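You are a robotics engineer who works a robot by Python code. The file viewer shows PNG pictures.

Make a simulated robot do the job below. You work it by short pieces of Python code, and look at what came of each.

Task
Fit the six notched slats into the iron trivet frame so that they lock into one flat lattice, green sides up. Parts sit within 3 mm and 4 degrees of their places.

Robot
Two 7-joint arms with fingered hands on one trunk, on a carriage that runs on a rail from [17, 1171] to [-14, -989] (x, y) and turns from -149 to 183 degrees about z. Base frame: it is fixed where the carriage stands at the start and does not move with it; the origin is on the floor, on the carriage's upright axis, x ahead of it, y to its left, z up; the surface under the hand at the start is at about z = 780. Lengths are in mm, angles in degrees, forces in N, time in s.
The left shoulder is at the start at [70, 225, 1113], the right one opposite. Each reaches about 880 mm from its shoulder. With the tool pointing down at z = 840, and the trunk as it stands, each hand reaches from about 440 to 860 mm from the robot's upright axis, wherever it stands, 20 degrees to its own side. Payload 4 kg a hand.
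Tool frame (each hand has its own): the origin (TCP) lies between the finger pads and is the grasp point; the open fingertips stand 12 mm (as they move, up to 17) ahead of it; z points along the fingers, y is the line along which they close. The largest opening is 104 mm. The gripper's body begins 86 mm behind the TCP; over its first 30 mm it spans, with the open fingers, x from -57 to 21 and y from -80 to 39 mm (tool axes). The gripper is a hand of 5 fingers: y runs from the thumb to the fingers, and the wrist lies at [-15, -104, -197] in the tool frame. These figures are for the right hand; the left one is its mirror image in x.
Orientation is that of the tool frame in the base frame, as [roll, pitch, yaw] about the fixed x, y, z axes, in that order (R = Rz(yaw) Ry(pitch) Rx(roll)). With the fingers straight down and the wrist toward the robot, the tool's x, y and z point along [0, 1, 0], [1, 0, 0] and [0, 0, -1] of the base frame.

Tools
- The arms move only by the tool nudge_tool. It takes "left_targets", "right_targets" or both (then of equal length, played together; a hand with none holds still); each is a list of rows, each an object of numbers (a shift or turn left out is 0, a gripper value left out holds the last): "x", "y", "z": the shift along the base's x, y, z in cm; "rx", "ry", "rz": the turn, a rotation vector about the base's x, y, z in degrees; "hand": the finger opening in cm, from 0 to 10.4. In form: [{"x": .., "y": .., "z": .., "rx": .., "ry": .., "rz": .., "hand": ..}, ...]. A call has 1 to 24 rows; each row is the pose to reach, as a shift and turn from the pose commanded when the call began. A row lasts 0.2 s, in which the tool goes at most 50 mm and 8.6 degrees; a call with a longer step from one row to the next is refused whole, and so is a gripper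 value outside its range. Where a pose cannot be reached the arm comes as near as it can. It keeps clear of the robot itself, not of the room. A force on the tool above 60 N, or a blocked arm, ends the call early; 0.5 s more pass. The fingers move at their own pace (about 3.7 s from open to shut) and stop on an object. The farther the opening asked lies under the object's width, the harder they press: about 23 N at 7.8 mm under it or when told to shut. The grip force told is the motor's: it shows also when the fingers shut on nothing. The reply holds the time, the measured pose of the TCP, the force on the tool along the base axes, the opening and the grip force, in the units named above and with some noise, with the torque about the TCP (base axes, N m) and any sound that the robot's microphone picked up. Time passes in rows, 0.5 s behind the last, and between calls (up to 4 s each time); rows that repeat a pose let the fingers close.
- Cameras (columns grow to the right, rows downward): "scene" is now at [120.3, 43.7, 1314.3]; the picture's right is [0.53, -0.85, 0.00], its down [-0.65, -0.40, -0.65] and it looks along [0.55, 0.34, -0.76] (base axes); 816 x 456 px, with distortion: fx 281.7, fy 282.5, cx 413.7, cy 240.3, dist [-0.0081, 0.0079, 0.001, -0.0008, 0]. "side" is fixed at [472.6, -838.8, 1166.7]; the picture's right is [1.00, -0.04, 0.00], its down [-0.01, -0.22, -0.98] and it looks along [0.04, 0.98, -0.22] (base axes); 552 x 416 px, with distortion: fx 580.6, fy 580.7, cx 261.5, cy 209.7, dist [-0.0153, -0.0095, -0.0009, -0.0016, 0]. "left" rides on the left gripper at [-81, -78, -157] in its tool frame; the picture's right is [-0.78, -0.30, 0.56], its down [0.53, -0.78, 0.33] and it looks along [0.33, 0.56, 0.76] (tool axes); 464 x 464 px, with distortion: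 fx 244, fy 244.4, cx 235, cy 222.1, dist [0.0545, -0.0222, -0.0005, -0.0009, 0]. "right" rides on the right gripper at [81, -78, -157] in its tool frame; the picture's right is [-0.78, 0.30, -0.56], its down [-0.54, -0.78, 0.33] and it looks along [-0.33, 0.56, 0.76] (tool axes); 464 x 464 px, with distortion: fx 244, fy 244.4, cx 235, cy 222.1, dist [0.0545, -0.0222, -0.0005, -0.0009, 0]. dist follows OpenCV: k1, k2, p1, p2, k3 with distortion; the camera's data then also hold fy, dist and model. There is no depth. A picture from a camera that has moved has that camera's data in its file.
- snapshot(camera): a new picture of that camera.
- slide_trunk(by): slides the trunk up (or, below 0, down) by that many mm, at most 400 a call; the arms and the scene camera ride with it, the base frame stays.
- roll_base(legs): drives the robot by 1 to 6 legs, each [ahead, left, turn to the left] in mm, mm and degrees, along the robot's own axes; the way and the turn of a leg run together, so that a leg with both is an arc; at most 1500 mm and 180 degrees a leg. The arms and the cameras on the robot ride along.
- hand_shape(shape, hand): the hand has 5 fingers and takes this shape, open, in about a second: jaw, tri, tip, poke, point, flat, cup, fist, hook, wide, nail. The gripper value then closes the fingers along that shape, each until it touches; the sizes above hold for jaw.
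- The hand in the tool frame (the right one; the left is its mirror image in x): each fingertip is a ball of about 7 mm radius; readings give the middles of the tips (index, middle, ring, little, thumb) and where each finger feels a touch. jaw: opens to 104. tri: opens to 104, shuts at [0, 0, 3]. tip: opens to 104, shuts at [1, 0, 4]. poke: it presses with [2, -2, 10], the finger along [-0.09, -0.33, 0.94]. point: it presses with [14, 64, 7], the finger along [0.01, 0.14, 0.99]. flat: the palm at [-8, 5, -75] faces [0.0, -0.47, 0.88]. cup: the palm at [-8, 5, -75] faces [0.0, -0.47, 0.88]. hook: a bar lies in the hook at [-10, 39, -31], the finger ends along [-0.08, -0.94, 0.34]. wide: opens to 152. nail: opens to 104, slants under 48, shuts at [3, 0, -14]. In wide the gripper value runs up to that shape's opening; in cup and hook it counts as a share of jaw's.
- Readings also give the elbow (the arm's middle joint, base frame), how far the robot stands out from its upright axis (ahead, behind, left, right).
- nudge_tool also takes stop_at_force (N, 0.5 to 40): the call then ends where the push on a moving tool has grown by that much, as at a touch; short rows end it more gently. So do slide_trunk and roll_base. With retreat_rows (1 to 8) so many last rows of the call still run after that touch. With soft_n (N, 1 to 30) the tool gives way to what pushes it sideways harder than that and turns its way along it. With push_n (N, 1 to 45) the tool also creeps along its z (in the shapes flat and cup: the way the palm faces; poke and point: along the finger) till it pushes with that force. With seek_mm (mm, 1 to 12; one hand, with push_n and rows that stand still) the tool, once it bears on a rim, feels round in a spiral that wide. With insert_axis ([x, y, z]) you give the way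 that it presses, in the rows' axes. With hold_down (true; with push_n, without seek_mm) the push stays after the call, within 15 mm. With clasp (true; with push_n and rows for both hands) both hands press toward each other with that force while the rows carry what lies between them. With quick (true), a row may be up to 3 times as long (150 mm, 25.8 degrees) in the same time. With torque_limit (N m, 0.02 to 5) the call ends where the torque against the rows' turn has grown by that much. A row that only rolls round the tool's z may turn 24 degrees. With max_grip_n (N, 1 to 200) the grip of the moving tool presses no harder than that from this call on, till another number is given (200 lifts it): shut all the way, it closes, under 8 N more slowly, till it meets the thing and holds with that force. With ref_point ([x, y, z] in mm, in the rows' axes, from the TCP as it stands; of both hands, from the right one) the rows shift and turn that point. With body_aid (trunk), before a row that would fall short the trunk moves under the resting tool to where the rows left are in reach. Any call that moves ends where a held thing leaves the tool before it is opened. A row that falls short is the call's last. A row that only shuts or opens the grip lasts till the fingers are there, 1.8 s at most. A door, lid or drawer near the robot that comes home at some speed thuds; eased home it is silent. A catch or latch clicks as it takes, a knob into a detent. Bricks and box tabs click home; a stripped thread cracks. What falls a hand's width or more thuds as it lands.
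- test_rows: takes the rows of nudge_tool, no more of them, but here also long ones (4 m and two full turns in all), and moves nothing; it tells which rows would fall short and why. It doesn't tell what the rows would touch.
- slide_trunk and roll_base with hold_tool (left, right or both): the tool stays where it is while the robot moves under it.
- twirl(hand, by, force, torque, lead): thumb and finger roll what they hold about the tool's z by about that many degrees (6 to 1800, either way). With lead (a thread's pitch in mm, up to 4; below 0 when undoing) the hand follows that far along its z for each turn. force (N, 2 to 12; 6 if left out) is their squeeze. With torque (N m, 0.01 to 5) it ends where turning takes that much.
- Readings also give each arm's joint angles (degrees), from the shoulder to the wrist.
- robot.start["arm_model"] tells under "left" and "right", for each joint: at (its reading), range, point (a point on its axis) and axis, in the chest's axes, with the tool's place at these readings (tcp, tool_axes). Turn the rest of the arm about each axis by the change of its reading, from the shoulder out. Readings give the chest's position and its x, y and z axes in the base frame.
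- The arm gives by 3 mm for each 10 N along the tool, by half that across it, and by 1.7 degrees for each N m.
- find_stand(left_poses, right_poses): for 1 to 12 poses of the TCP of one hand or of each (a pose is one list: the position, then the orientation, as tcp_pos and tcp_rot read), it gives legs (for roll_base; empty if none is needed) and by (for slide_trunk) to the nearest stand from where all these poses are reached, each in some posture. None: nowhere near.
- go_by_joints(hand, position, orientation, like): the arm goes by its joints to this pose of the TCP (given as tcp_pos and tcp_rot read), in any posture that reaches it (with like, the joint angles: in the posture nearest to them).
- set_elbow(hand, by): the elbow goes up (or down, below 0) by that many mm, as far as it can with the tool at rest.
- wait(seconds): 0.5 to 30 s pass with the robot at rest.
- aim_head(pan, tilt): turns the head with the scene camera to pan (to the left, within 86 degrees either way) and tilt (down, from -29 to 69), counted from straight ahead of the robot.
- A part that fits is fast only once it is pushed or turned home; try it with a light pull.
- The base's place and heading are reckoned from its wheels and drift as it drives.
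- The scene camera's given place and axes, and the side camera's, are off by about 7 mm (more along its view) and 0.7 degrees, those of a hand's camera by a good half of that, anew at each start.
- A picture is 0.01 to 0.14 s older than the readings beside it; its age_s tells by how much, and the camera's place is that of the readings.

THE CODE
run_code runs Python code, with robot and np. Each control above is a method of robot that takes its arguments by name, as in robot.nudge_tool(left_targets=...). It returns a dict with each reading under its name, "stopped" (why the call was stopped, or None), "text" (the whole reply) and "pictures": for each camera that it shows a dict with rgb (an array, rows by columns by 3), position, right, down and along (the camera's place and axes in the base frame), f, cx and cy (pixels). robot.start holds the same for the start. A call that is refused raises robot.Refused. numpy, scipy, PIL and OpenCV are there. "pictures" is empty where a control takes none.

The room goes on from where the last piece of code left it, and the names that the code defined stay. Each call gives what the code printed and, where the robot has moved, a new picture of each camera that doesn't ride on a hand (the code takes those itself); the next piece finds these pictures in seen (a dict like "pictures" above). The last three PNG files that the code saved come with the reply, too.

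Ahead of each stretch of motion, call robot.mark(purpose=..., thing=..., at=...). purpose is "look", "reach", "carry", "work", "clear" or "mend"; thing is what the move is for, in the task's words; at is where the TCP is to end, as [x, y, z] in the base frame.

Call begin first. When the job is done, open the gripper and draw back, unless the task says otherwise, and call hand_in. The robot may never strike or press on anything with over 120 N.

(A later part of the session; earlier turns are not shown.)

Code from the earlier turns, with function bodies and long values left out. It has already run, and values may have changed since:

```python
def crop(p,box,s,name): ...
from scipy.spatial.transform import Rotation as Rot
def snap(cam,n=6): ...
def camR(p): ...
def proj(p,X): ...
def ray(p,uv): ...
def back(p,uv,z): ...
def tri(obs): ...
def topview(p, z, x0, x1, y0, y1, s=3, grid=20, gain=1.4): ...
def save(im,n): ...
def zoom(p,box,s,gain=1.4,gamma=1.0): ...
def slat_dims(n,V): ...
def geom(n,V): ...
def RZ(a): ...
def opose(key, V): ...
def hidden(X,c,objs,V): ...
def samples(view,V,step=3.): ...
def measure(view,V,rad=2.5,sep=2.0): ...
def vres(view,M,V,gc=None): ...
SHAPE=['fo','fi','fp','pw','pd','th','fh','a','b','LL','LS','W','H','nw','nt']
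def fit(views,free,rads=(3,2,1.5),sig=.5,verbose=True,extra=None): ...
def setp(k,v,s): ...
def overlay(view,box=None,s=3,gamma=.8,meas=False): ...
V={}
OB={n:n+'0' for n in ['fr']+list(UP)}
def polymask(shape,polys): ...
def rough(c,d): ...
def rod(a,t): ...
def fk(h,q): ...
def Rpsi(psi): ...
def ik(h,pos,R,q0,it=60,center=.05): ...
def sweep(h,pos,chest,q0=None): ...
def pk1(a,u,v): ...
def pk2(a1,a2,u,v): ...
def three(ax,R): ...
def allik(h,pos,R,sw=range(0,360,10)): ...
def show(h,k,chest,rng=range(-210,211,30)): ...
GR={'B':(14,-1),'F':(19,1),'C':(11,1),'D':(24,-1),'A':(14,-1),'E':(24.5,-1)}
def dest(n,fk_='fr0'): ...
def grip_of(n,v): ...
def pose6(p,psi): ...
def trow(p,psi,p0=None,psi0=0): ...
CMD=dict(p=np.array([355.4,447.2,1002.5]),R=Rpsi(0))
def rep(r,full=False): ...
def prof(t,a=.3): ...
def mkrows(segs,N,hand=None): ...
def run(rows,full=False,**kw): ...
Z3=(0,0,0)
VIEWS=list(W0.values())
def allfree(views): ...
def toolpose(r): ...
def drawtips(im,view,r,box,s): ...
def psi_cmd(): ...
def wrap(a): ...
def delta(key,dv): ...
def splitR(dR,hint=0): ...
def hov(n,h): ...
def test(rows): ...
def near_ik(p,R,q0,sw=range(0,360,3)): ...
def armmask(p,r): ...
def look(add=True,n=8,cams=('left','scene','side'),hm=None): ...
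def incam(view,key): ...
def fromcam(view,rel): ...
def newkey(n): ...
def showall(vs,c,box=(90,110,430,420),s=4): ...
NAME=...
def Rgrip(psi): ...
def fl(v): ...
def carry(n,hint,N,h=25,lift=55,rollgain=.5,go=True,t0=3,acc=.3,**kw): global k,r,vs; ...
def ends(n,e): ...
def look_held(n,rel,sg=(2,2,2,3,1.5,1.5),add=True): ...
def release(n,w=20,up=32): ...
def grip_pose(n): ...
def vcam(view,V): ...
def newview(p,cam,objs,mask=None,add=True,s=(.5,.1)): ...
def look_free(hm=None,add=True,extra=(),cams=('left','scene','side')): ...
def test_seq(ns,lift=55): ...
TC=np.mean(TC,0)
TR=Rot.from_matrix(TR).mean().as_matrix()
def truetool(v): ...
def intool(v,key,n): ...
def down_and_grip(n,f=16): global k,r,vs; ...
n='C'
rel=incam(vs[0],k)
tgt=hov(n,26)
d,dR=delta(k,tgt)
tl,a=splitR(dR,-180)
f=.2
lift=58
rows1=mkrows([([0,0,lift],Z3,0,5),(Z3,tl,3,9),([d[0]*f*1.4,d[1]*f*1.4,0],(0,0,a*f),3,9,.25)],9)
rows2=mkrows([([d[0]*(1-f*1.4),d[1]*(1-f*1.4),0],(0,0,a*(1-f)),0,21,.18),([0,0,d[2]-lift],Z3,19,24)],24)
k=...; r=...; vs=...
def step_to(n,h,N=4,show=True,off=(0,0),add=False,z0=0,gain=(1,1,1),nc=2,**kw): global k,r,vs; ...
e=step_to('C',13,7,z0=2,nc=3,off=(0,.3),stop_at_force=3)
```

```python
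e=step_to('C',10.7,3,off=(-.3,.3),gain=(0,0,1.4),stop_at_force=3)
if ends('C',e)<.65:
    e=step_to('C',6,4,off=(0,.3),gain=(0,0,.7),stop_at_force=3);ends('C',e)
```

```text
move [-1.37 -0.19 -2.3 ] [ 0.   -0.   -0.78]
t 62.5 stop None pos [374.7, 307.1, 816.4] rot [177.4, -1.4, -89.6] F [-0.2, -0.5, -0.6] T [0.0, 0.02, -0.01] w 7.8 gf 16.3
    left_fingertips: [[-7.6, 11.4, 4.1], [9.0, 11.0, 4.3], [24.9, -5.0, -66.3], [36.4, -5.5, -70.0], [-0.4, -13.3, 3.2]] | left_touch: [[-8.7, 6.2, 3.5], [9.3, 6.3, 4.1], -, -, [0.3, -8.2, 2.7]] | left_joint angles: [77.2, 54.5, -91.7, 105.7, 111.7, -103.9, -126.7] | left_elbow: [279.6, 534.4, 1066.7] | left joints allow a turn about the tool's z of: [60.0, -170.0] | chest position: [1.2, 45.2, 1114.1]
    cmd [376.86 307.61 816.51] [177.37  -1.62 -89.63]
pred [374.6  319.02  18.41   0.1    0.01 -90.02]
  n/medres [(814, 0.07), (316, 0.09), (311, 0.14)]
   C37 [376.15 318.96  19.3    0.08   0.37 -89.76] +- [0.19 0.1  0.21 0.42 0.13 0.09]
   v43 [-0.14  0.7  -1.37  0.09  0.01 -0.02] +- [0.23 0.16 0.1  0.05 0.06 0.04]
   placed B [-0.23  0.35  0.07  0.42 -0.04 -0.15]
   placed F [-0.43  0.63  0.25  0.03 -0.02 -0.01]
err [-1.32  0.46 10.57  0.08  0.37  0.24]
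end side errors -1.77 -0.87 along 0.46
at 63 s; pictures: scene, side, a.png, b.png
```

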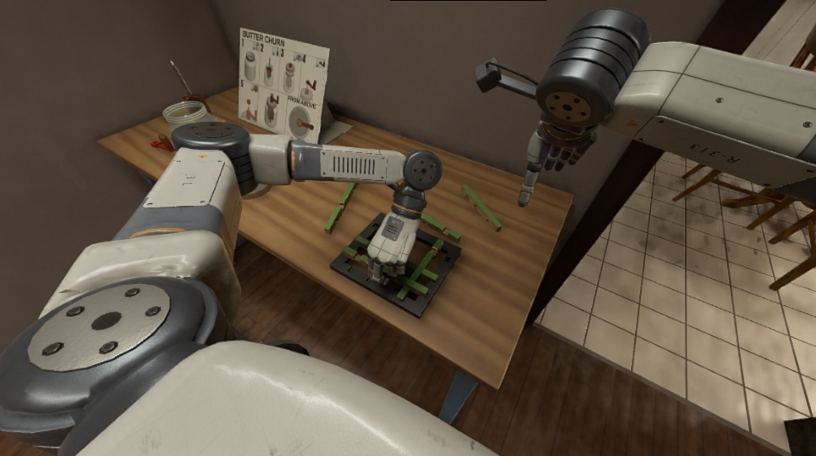

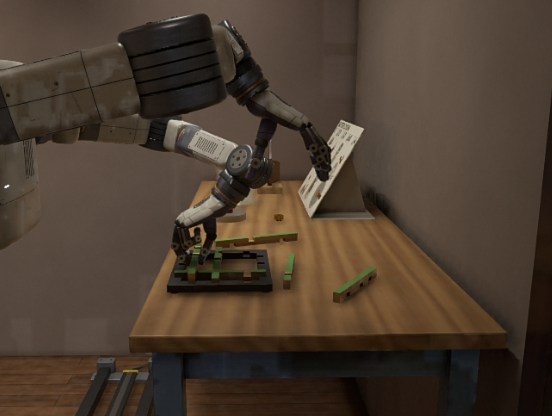

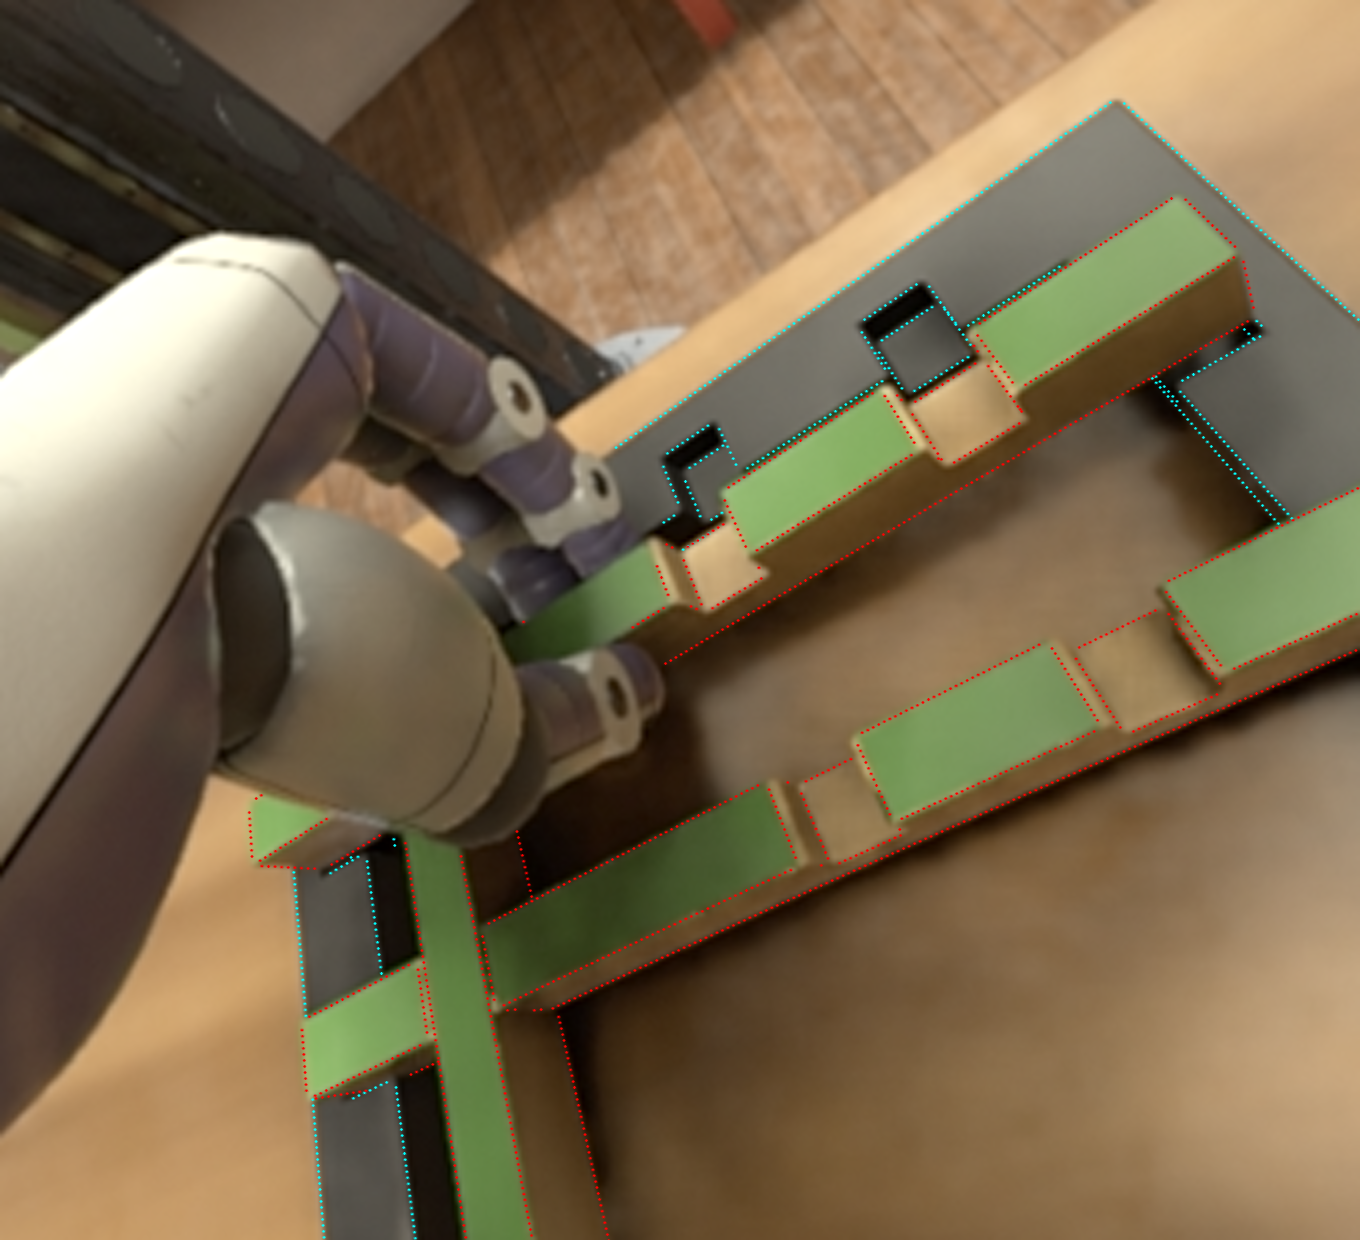

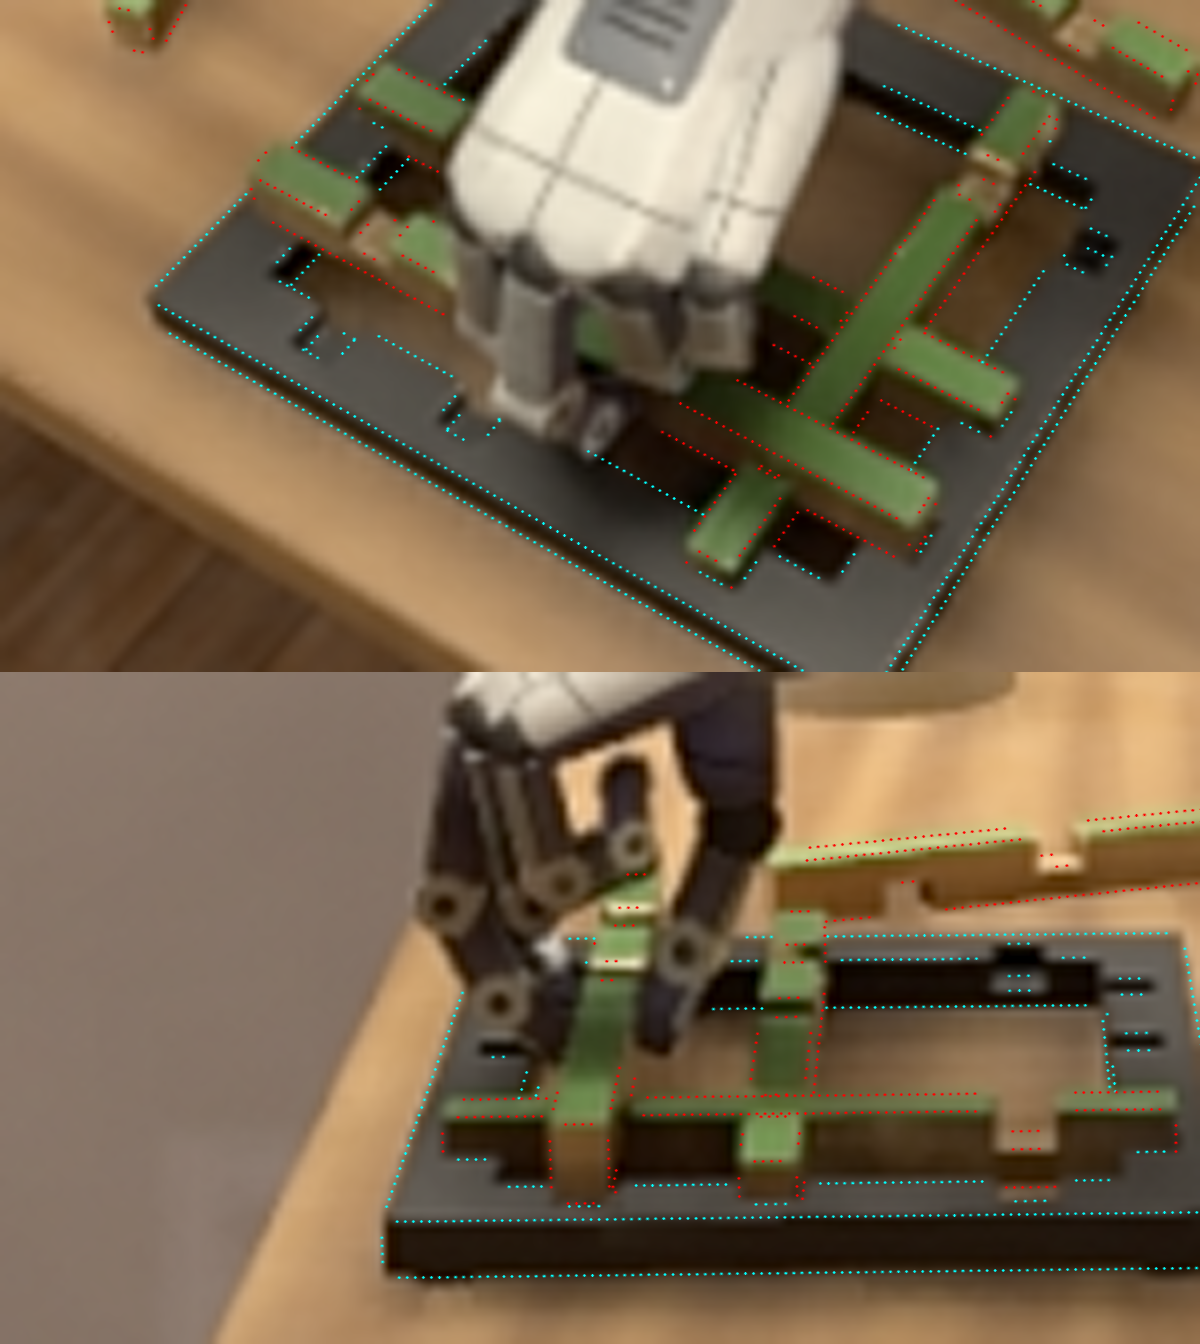

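```python
e=step_to('C',10.3,2,off=(-.3,.35),gain=(0,0,1),stop_at_force=3)
if ends('C',e)<.7:
    e=step_to('C',6,4,off=(e[0]*.5,.3),gain=(0,0,.6),stop_at_force=3);ends('C',e)
```

```text
move [ 0.97 -0.1  -0.27] [-0.   -0.   -0.24]
t 63.2 stop None pos [375.3, 307.3, 816.8] rot [177.4, -1.4, -89.6] F [-0.5, 0.1, 0.5] T [0.0, -0.01, 0.01] w 7.8 gf 16.1
    left_fingertips: [[-7.6, 11.4, 4.1], [9.0, 11.0, 4.3], [24.9, -5.0, -66.3], [36.4, -5.5, -70.0], [-0.4, -13.3, 3.2]] | left_touch: [[-7.8, 5.8, 3.7], [9.5, 5.5, 3.9], -, -, [-0.4, -8.5, 3.2]] | left_joint angles: [77.2, 54.3, -91.7, 105.5, 111.7, -103.9, -126.7] | left_elbow: [277.6, 532.7, 1063.3] | left joints allow a turn about the tool's z of: [60.0, -170.0] | chest position: [1.2, 45.2, 1114.1]
    cmd [376.87 307.51 816.  ] [177.37  -1.62 -89.87]
pred [376.92 319.25  19.06   0.07   0.4  -89.75]
  n/medres [(824, 0.08), (317, 0.09), (313, 0.14)]
   C40 [377.1  318.33  19.03   0.05   0.36 -89.76] +- [0.2  0.1  0.23 0.45 0.14 0.09]
   v45 [-0.38  0.63  0.31  0.01  0.07 -0.01] +- [0.23 0.16 0.1  0.04 0.06 0.03]
   placed B [-0.17  0.37  0.09  0.33 -0.02 -0.14]
   placed F [-0.4   0.67  0.23  0.04 -0.02 -0.02]
err [-0.37 -0.17 10.31  0.05  0.36  0.24]
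end side errors -0.82 0.07 along -0.17
at 63 s; pictures: scene, side, a.png, b.png
```

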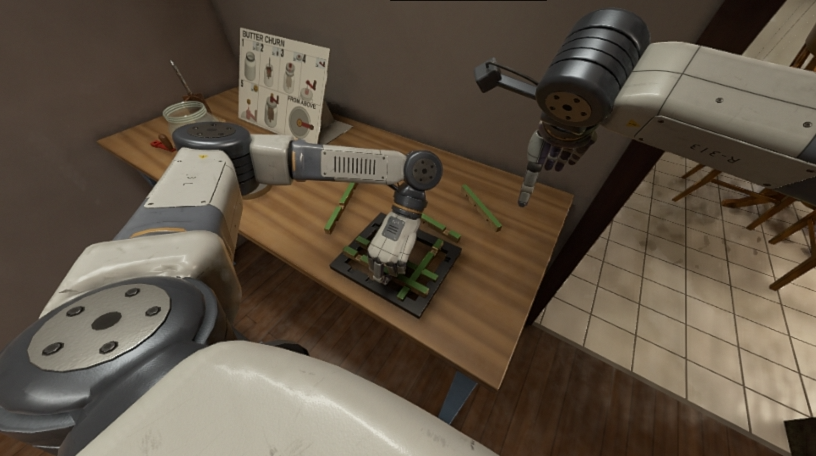

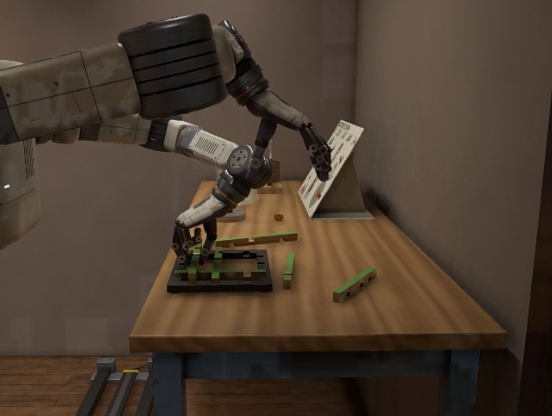

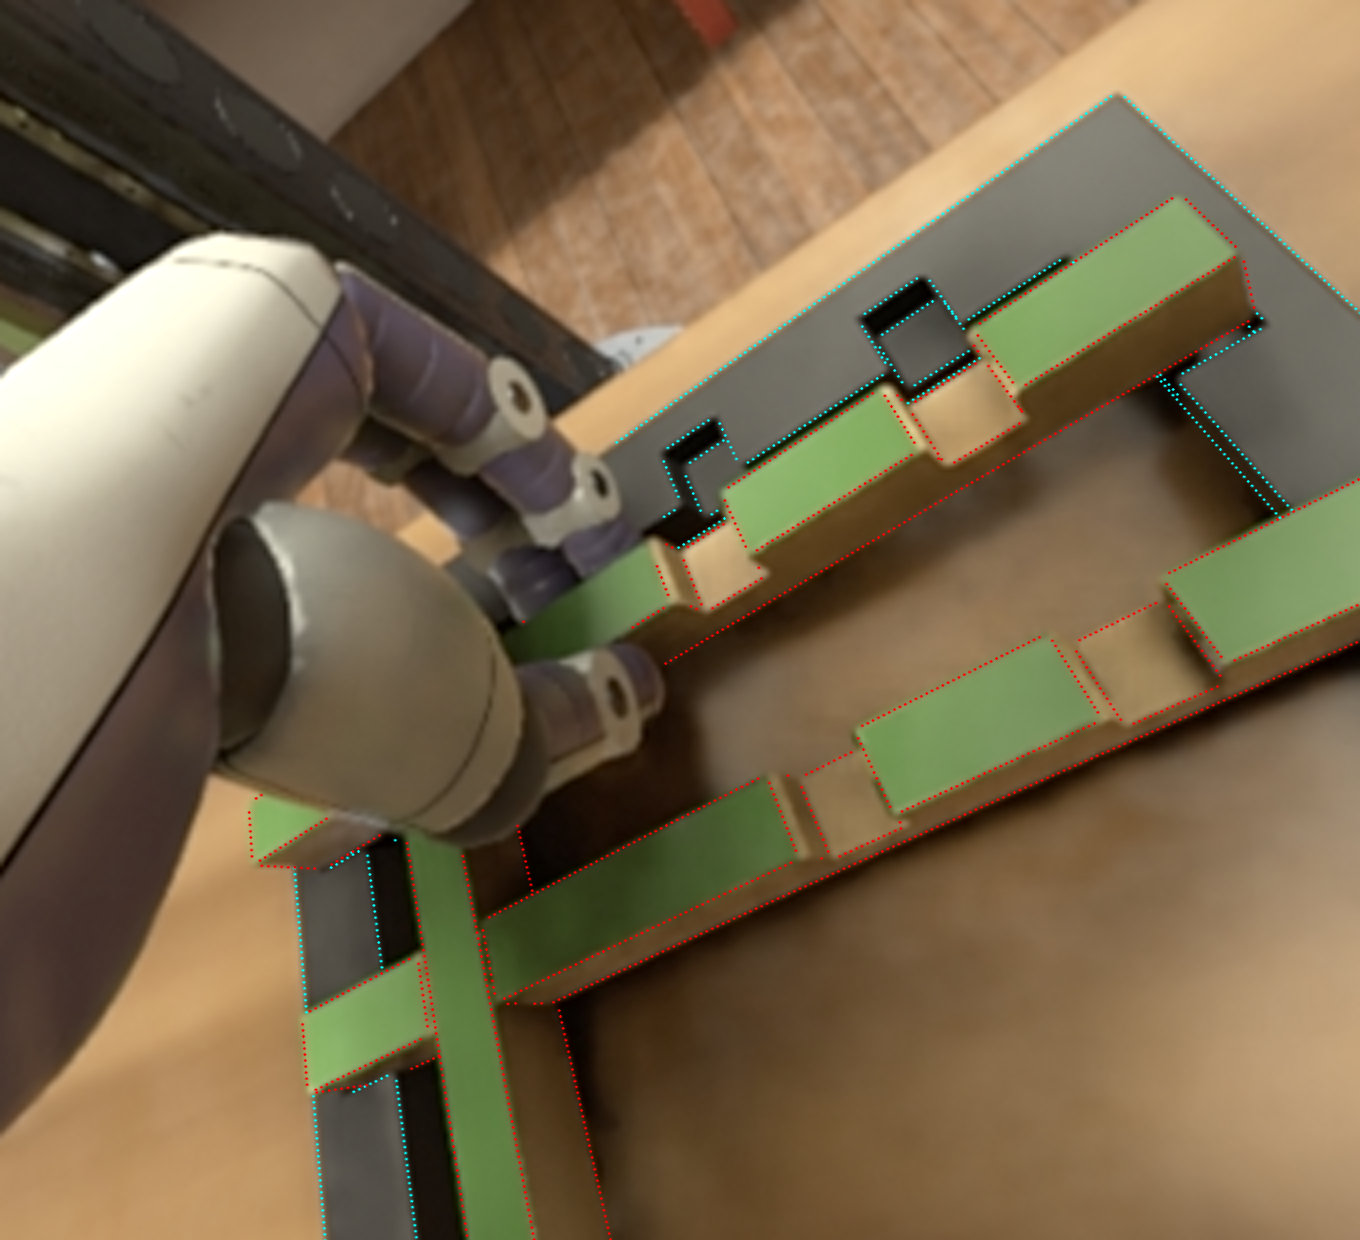

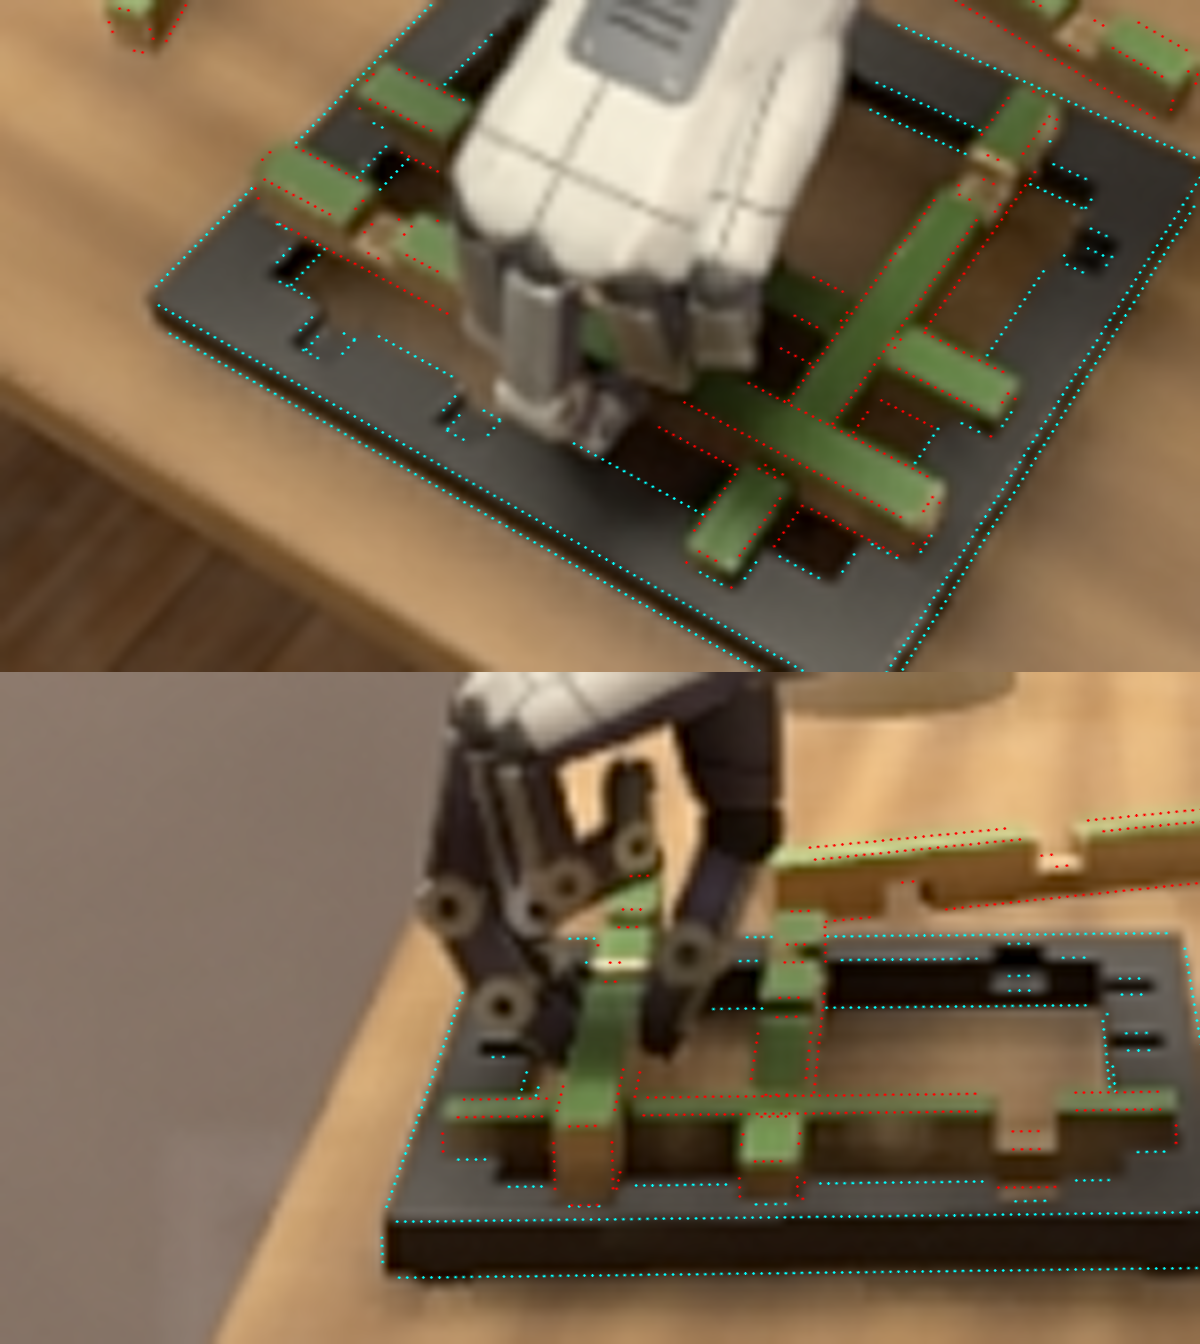

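```python
e=step_to('C',6.5,4,off=(0,.1),gain=(0,0,.7),stop_at_force=3);ends('C',e)
```

```text
move [ 0.34  0.27 -3.81] [-0.    0.   -0.17]
t 64.2 stop None pos [376.2, 307.1, 813.6] rot [177.4, -1.5, -90.1] F [-0.2, -2.0, 0.9] T [-0.01, 0.03, 0.02] w 7.8 gf 15.2
    left_fingertips: [[-8.3, 10.2, 5.0], [9.0, 11.0, 4.3], [24.9, -5.0, -66.3], [36.4, -5.5, -70.0], [-0.4, -13.3, 3.2]] | left_touch: [[-8.2, 6.1, 4.0], [9.1, 6.1, 4.2], -, -, [0.6, -8.0, 3.6]] | left_joint angles: [76.9, 54.2, -91.8, 105.3, 111.2, -103.9, -127.3] | left_elbow: [280.2, 531.9, 1064.4] | left joints allow a turn about the tool's z of: [60.0, -170.0] | chest position: [1.1, 44.9, 1114.2]
    cmd [377.16 307.23 812.13] [177.37  -1.62 -90.03]
pred [376.   319.64  16.59   0.09   0.45 -90.25]
  n/medres [(836, 0.09), (317, 0.09), (311, 0.13)]
   C43 [377.38 319.12  16.32  -0.17   0.83 -90.14] +- [0.2  0.1  0.24 0.44 0.15 0.1 ]
   v47 [ 0.4   1.34 -0.32  0.05  0.02 -0.06] +- [0.22 0.16 0.1  0.04 0.06 0.03]
   placed B [-0.2   0.37  0.09  0.42  0.   -0.14]
   placed F [-0.14  0.6   0.27 -0.03 -0.01 -0.03]
err [-0.1   0.62  7.59 -0.17  0.83 -0.14]
end side errors 0.17 -0.37 along 0.62
at 64 s; pictures: scene, side, a.png, b.png
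```

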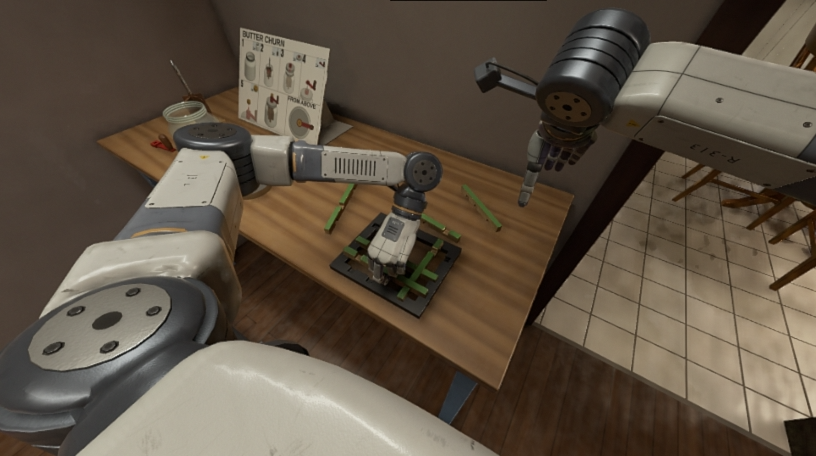

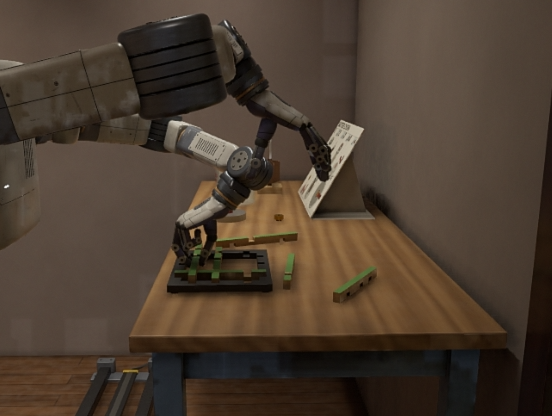

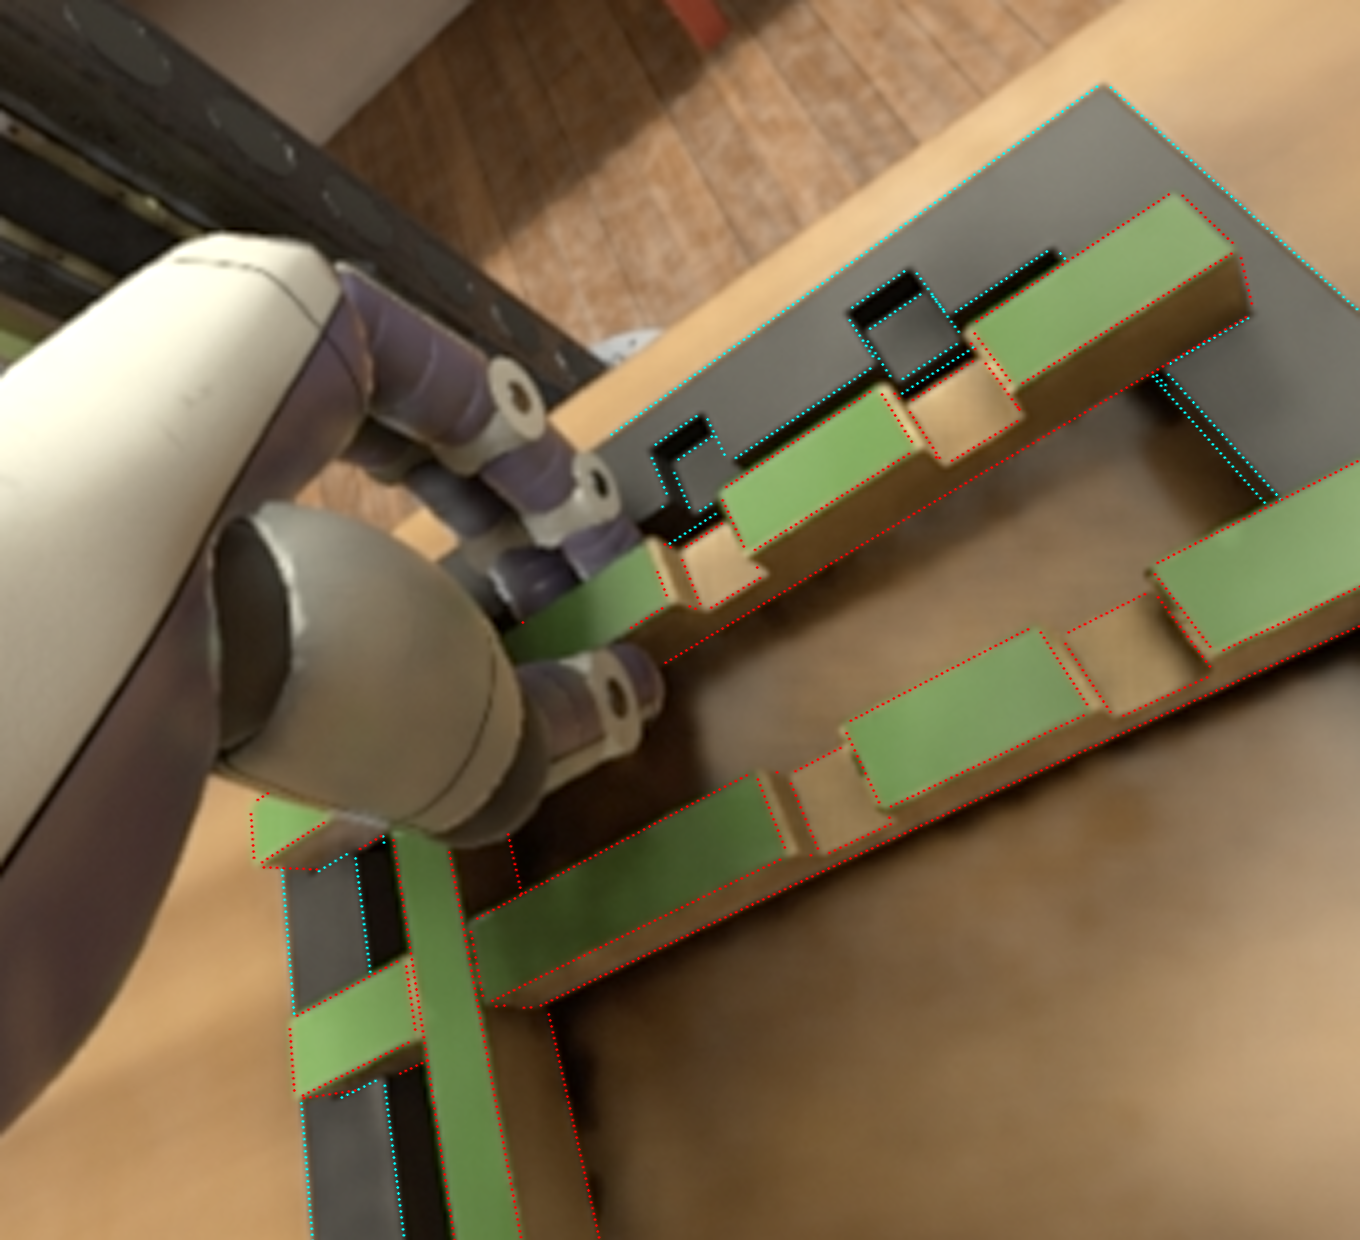

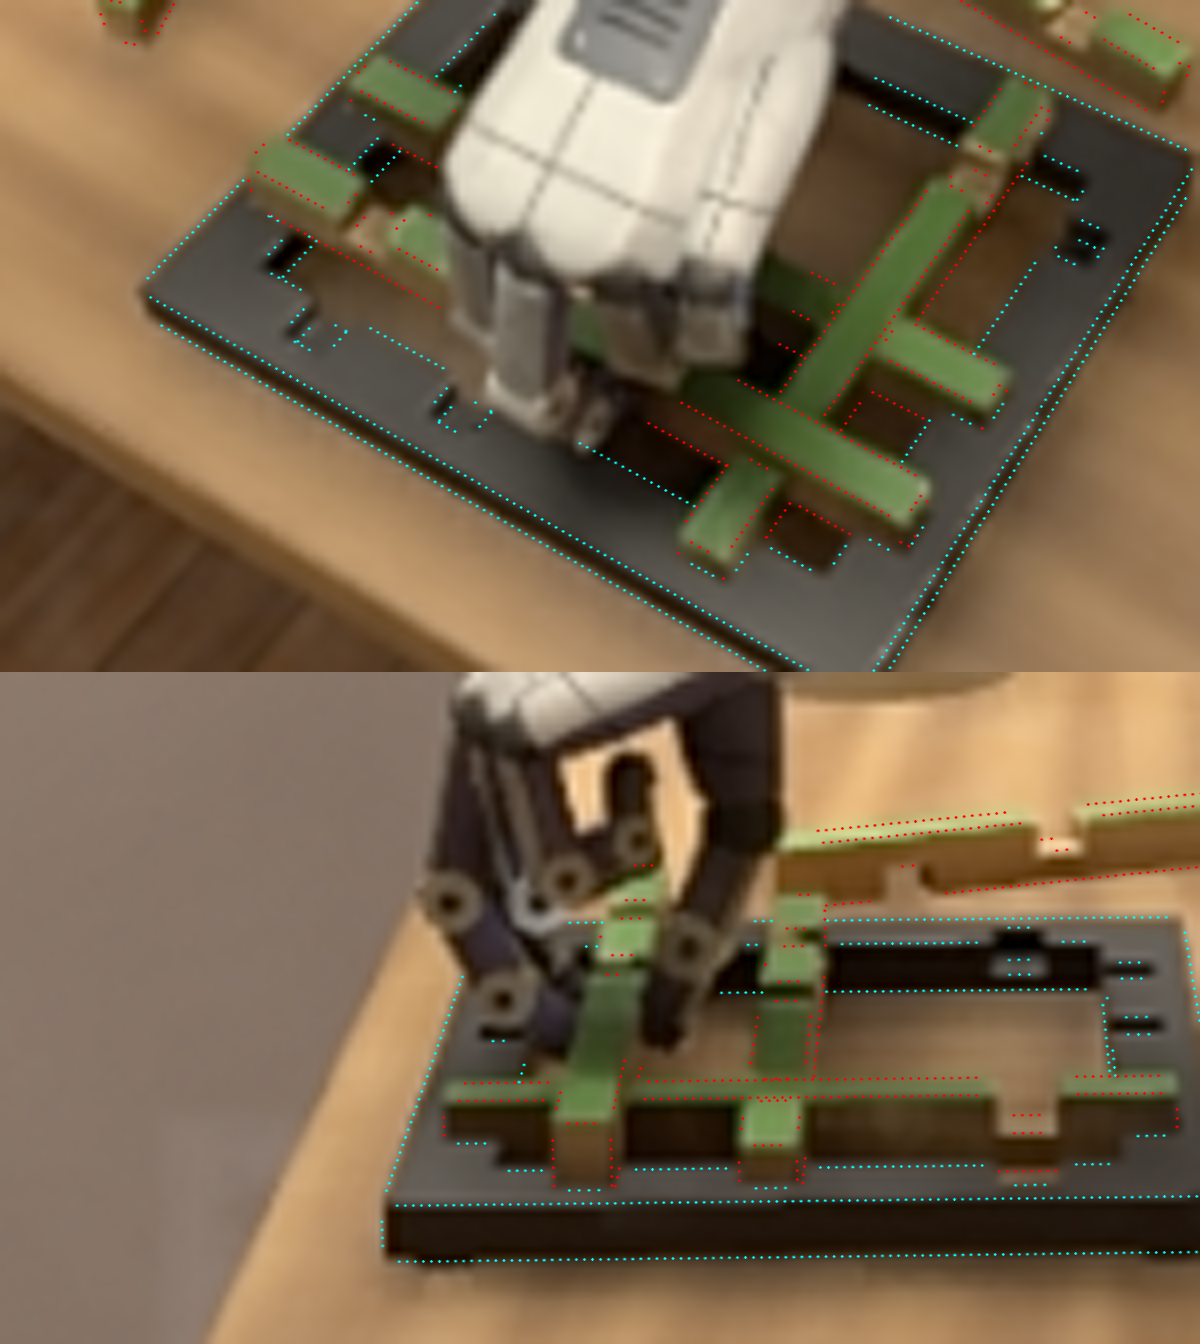

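```python
e=step_to('C',6.8,3,off=(-.1,-.2),gain=(0,.3,0),z0=1,stop_at_force=3);ends('C',e)
print('end heights',e[2]+np.radians(e[4])*108,e[2]-np.radians(e[4])*108)
```

```text
move [-0.   -0.75 -0.74] [-0.25  0.   -0.  ]
t 65.1 stop None pos [376.2, 308.6, 812.7] rot [177.5, -1.8, -90.1] F [-0.8, -0.1, 0.0] T [0.04, 0.02, 0.01] w 8.3 gf 16.2
    left_fingertips: [[-7.9, 11.4, 3.2], [9.0, 11.0, 4.3], [24.9, -5.0, -66.3], [36.4, -5.5, -70.0], [-0.4, -13.3, 3.2]] | left_touch: [[-8.2, 6.0, 3.9], [10.0, 6.5, 3.5], -, -, [0.1, -8.5, 3.0]] | left_joint angles: [76.7, 54.2, -91.7, 105.2, 111.1, -103.6, -127.6] | left_elbow: [280.8, 533.9, 1062.5] | left joints allow a turn about the tool's z of: [60.0, -170.0] | chest position: [1.0, 45.3, 1114.1]
    cmd [377.05 307.03 812.26] [177.37  -1.87 -90.03]
pred [376.81 319.99  15.96  -0.13   0.58 -90.21]
  n/medres [(843, 0.08), (321, 0.09), (306, 0.14)]
   C46 [377.67 319.13  15.35  -0.14   1.41 -90.04] +- [0.21 0.11 0.25 0.45 0.15 0.1 ]
   v49 [ 0.05  1.4   0.47  0.11  0.05 -0.03] +- [0.22 0.16 0.1  0.04 0.06 0.04]
   placed B [-0.16  0.33  0.03  0.38 -0.01 -0.14]
   placed F [-0.03  0.63  0.27 -0.01 -0.01 -0.03]
err [ 0.2   0.63  6.62 -0.14  1.41 -0.04]
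end side errors 0.28 0.12 along 0.63
end heights 9.282020774676688 3.9607444105058387
at 65 s; pictures: scene, side, a.png, b.png
```

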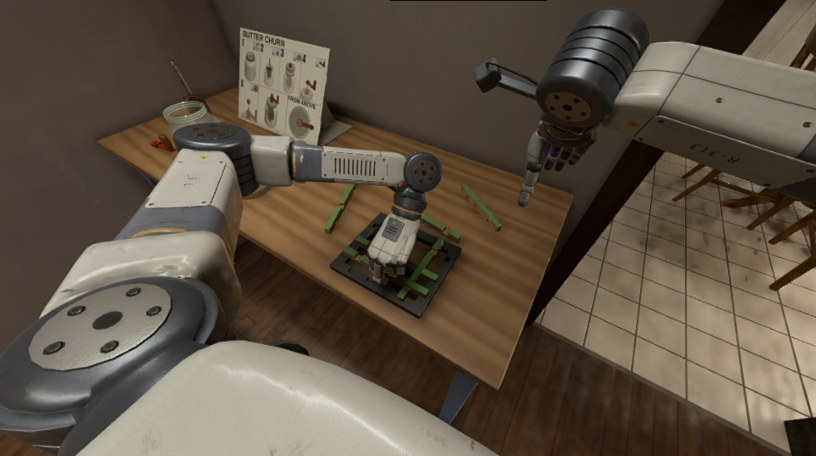

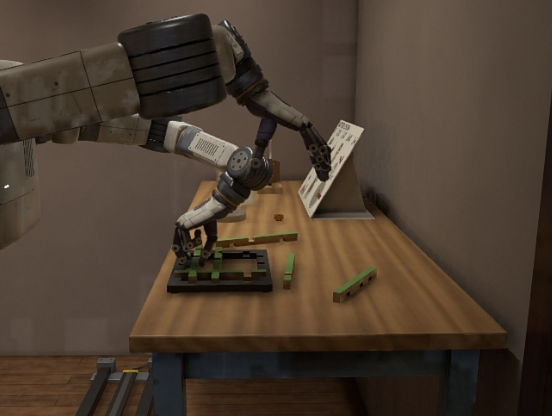

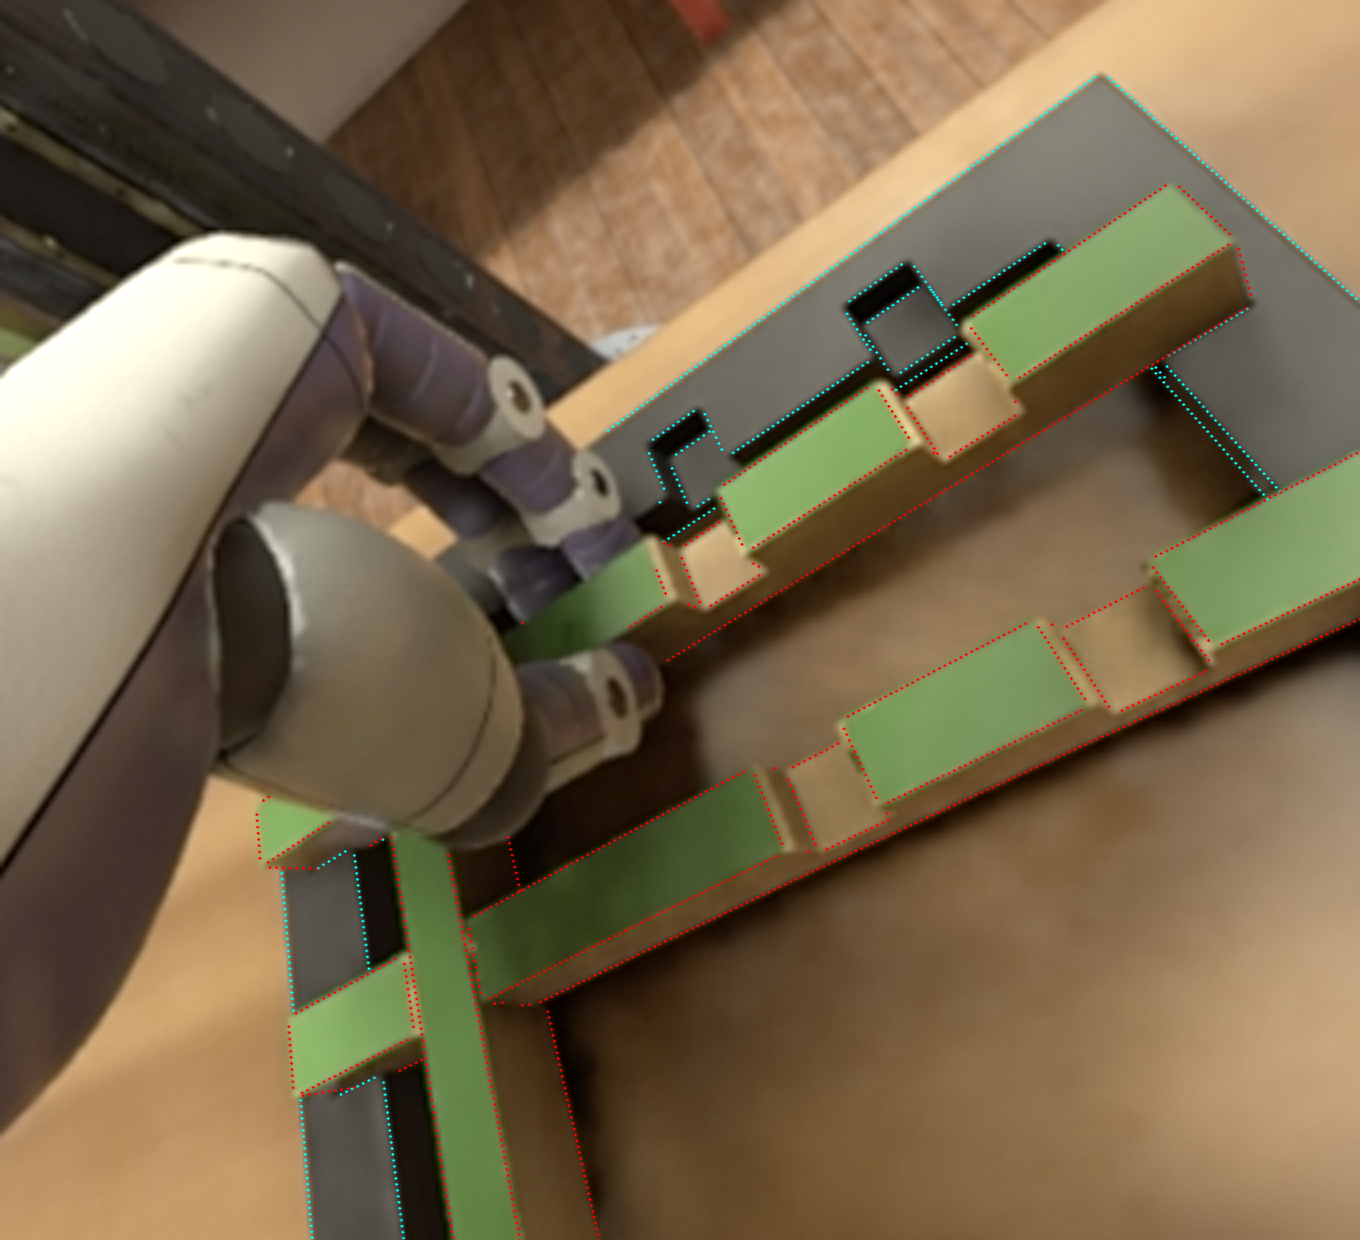

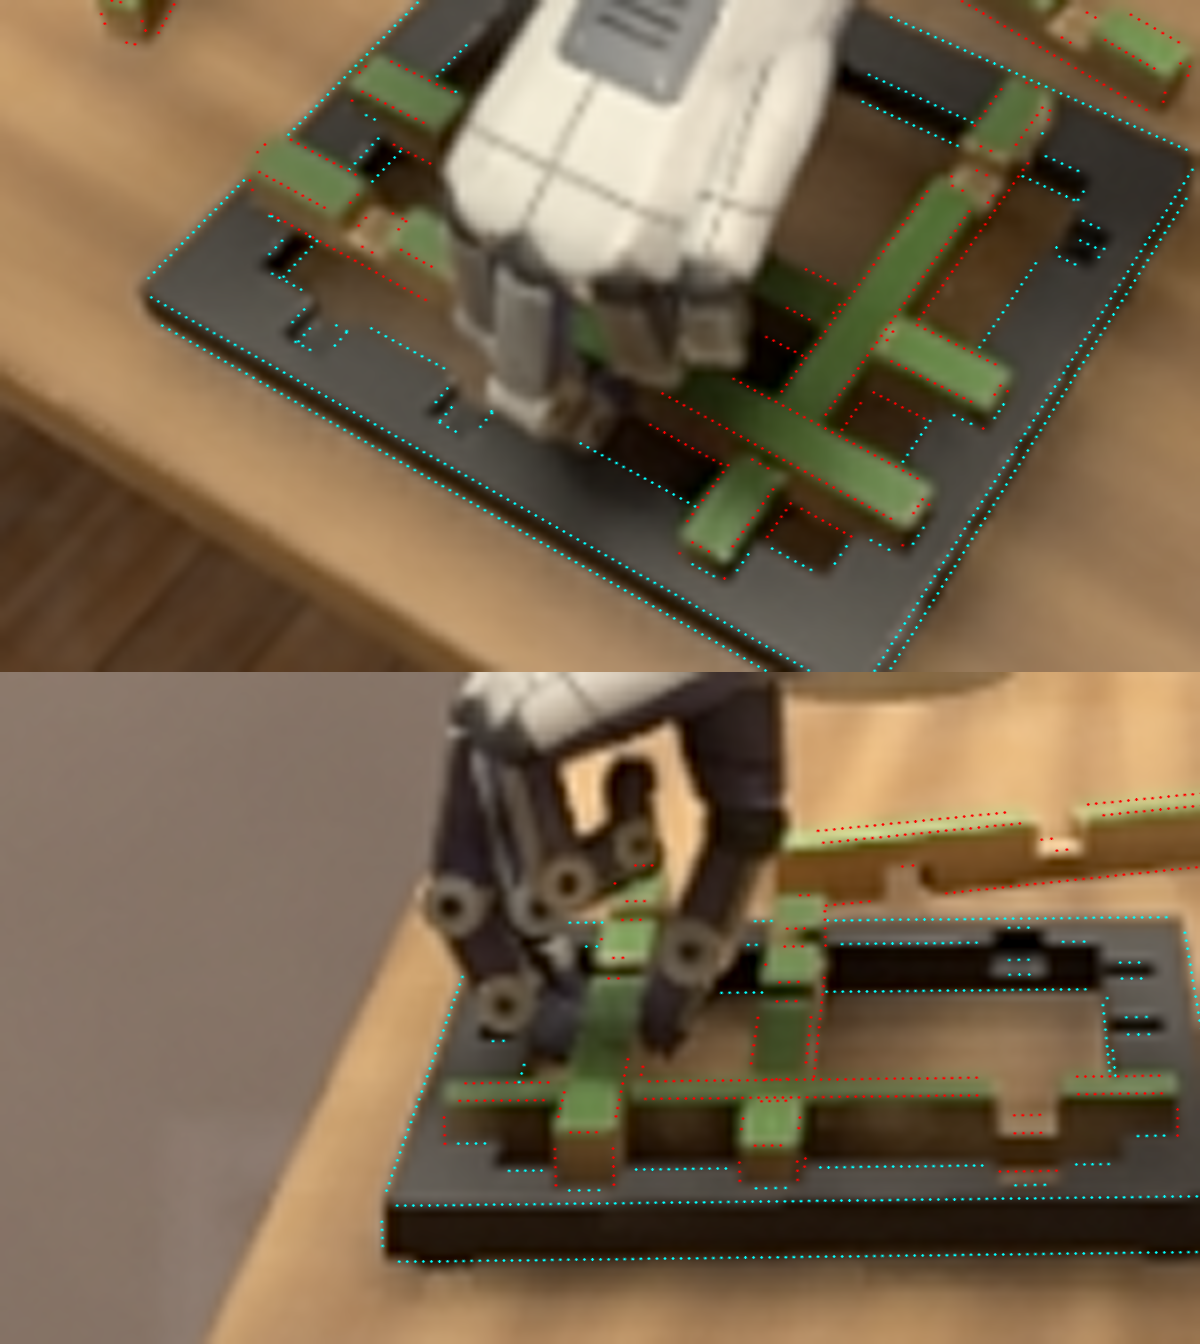

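```python
e=step_to('C',6.7,2,off=(0,-.4),gain=(0,.3,0),stop_at_force=4);ends('C',e)
print('end heights',e[2]+np.radians(e[4])*108,e[2]-np.radians(e[4])*108)
```

```text
move [-0.2  -0.91  0.16] [-0.42  0.   -0.  ]
t 66.0 stop None pos [375.8, 308.1, 812.9] rot [177.5, -2.4, -90.2] F [1.0, 0.9, 0.2] T [-0.01, 0.0, 0.01] w 8.4 gf 16.1
    left_fingertips: [[-7.9, 11.4, 3.2], [9.0, 11.0, 4.3], [24.9, -5.0, -66.3], [36.4, -5.5, -70.0], [-0.4, -13.3, 3.2]] | left_touch: [[-7.9, 5.8, 4.4], [8.6, 6.2, 3.6], -, -, [-0.3, -7.8, 2.4]] | left_joint angles: [76.5, 54.5, -91.5, 105.3, 111.4, -103.4, -128.1] | left_elbow: [278.1, 534.0, 1063.8] | left joints allow a turn about the tool's z of: [60.0, -170.0] | chest position: [1.2, 45.2, 1114.1]
    cmd [377.3  306.6  812.02] [177.37  -2.29 -90.03]
pred [376.67 317.25  16.07  -0.3    0.78 -89.94]
  n/medres [(845, 0.08), (323, 0.09), (305, 0.13)]
   C49 [377.24 318.12  14.82   0.43  -0.24 -89.98] +- [0.21 0.1  0.23 0.44 0.14 0.09]
   v51 [ 1.14  0.18  0.12 -0.06 -0.11 -0.  ] +- [0.22 0.16 0.09 0.04 0.06 0.03]
   placed B [-0.12  0.2   0.05  0.4   0.   -0.11]
   placed F [-0.11  0.42  0.32  0.11 -0.01  0.02]
err [-0.24 -0.39  6.1   0.43 -0.24  0.02]
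end side errors -0.28 -0.2 along -0.39
end heights 5.6417718177860205 6.5496708937371775
at 66 s; pictures: scene, side, a.png, b.png
```

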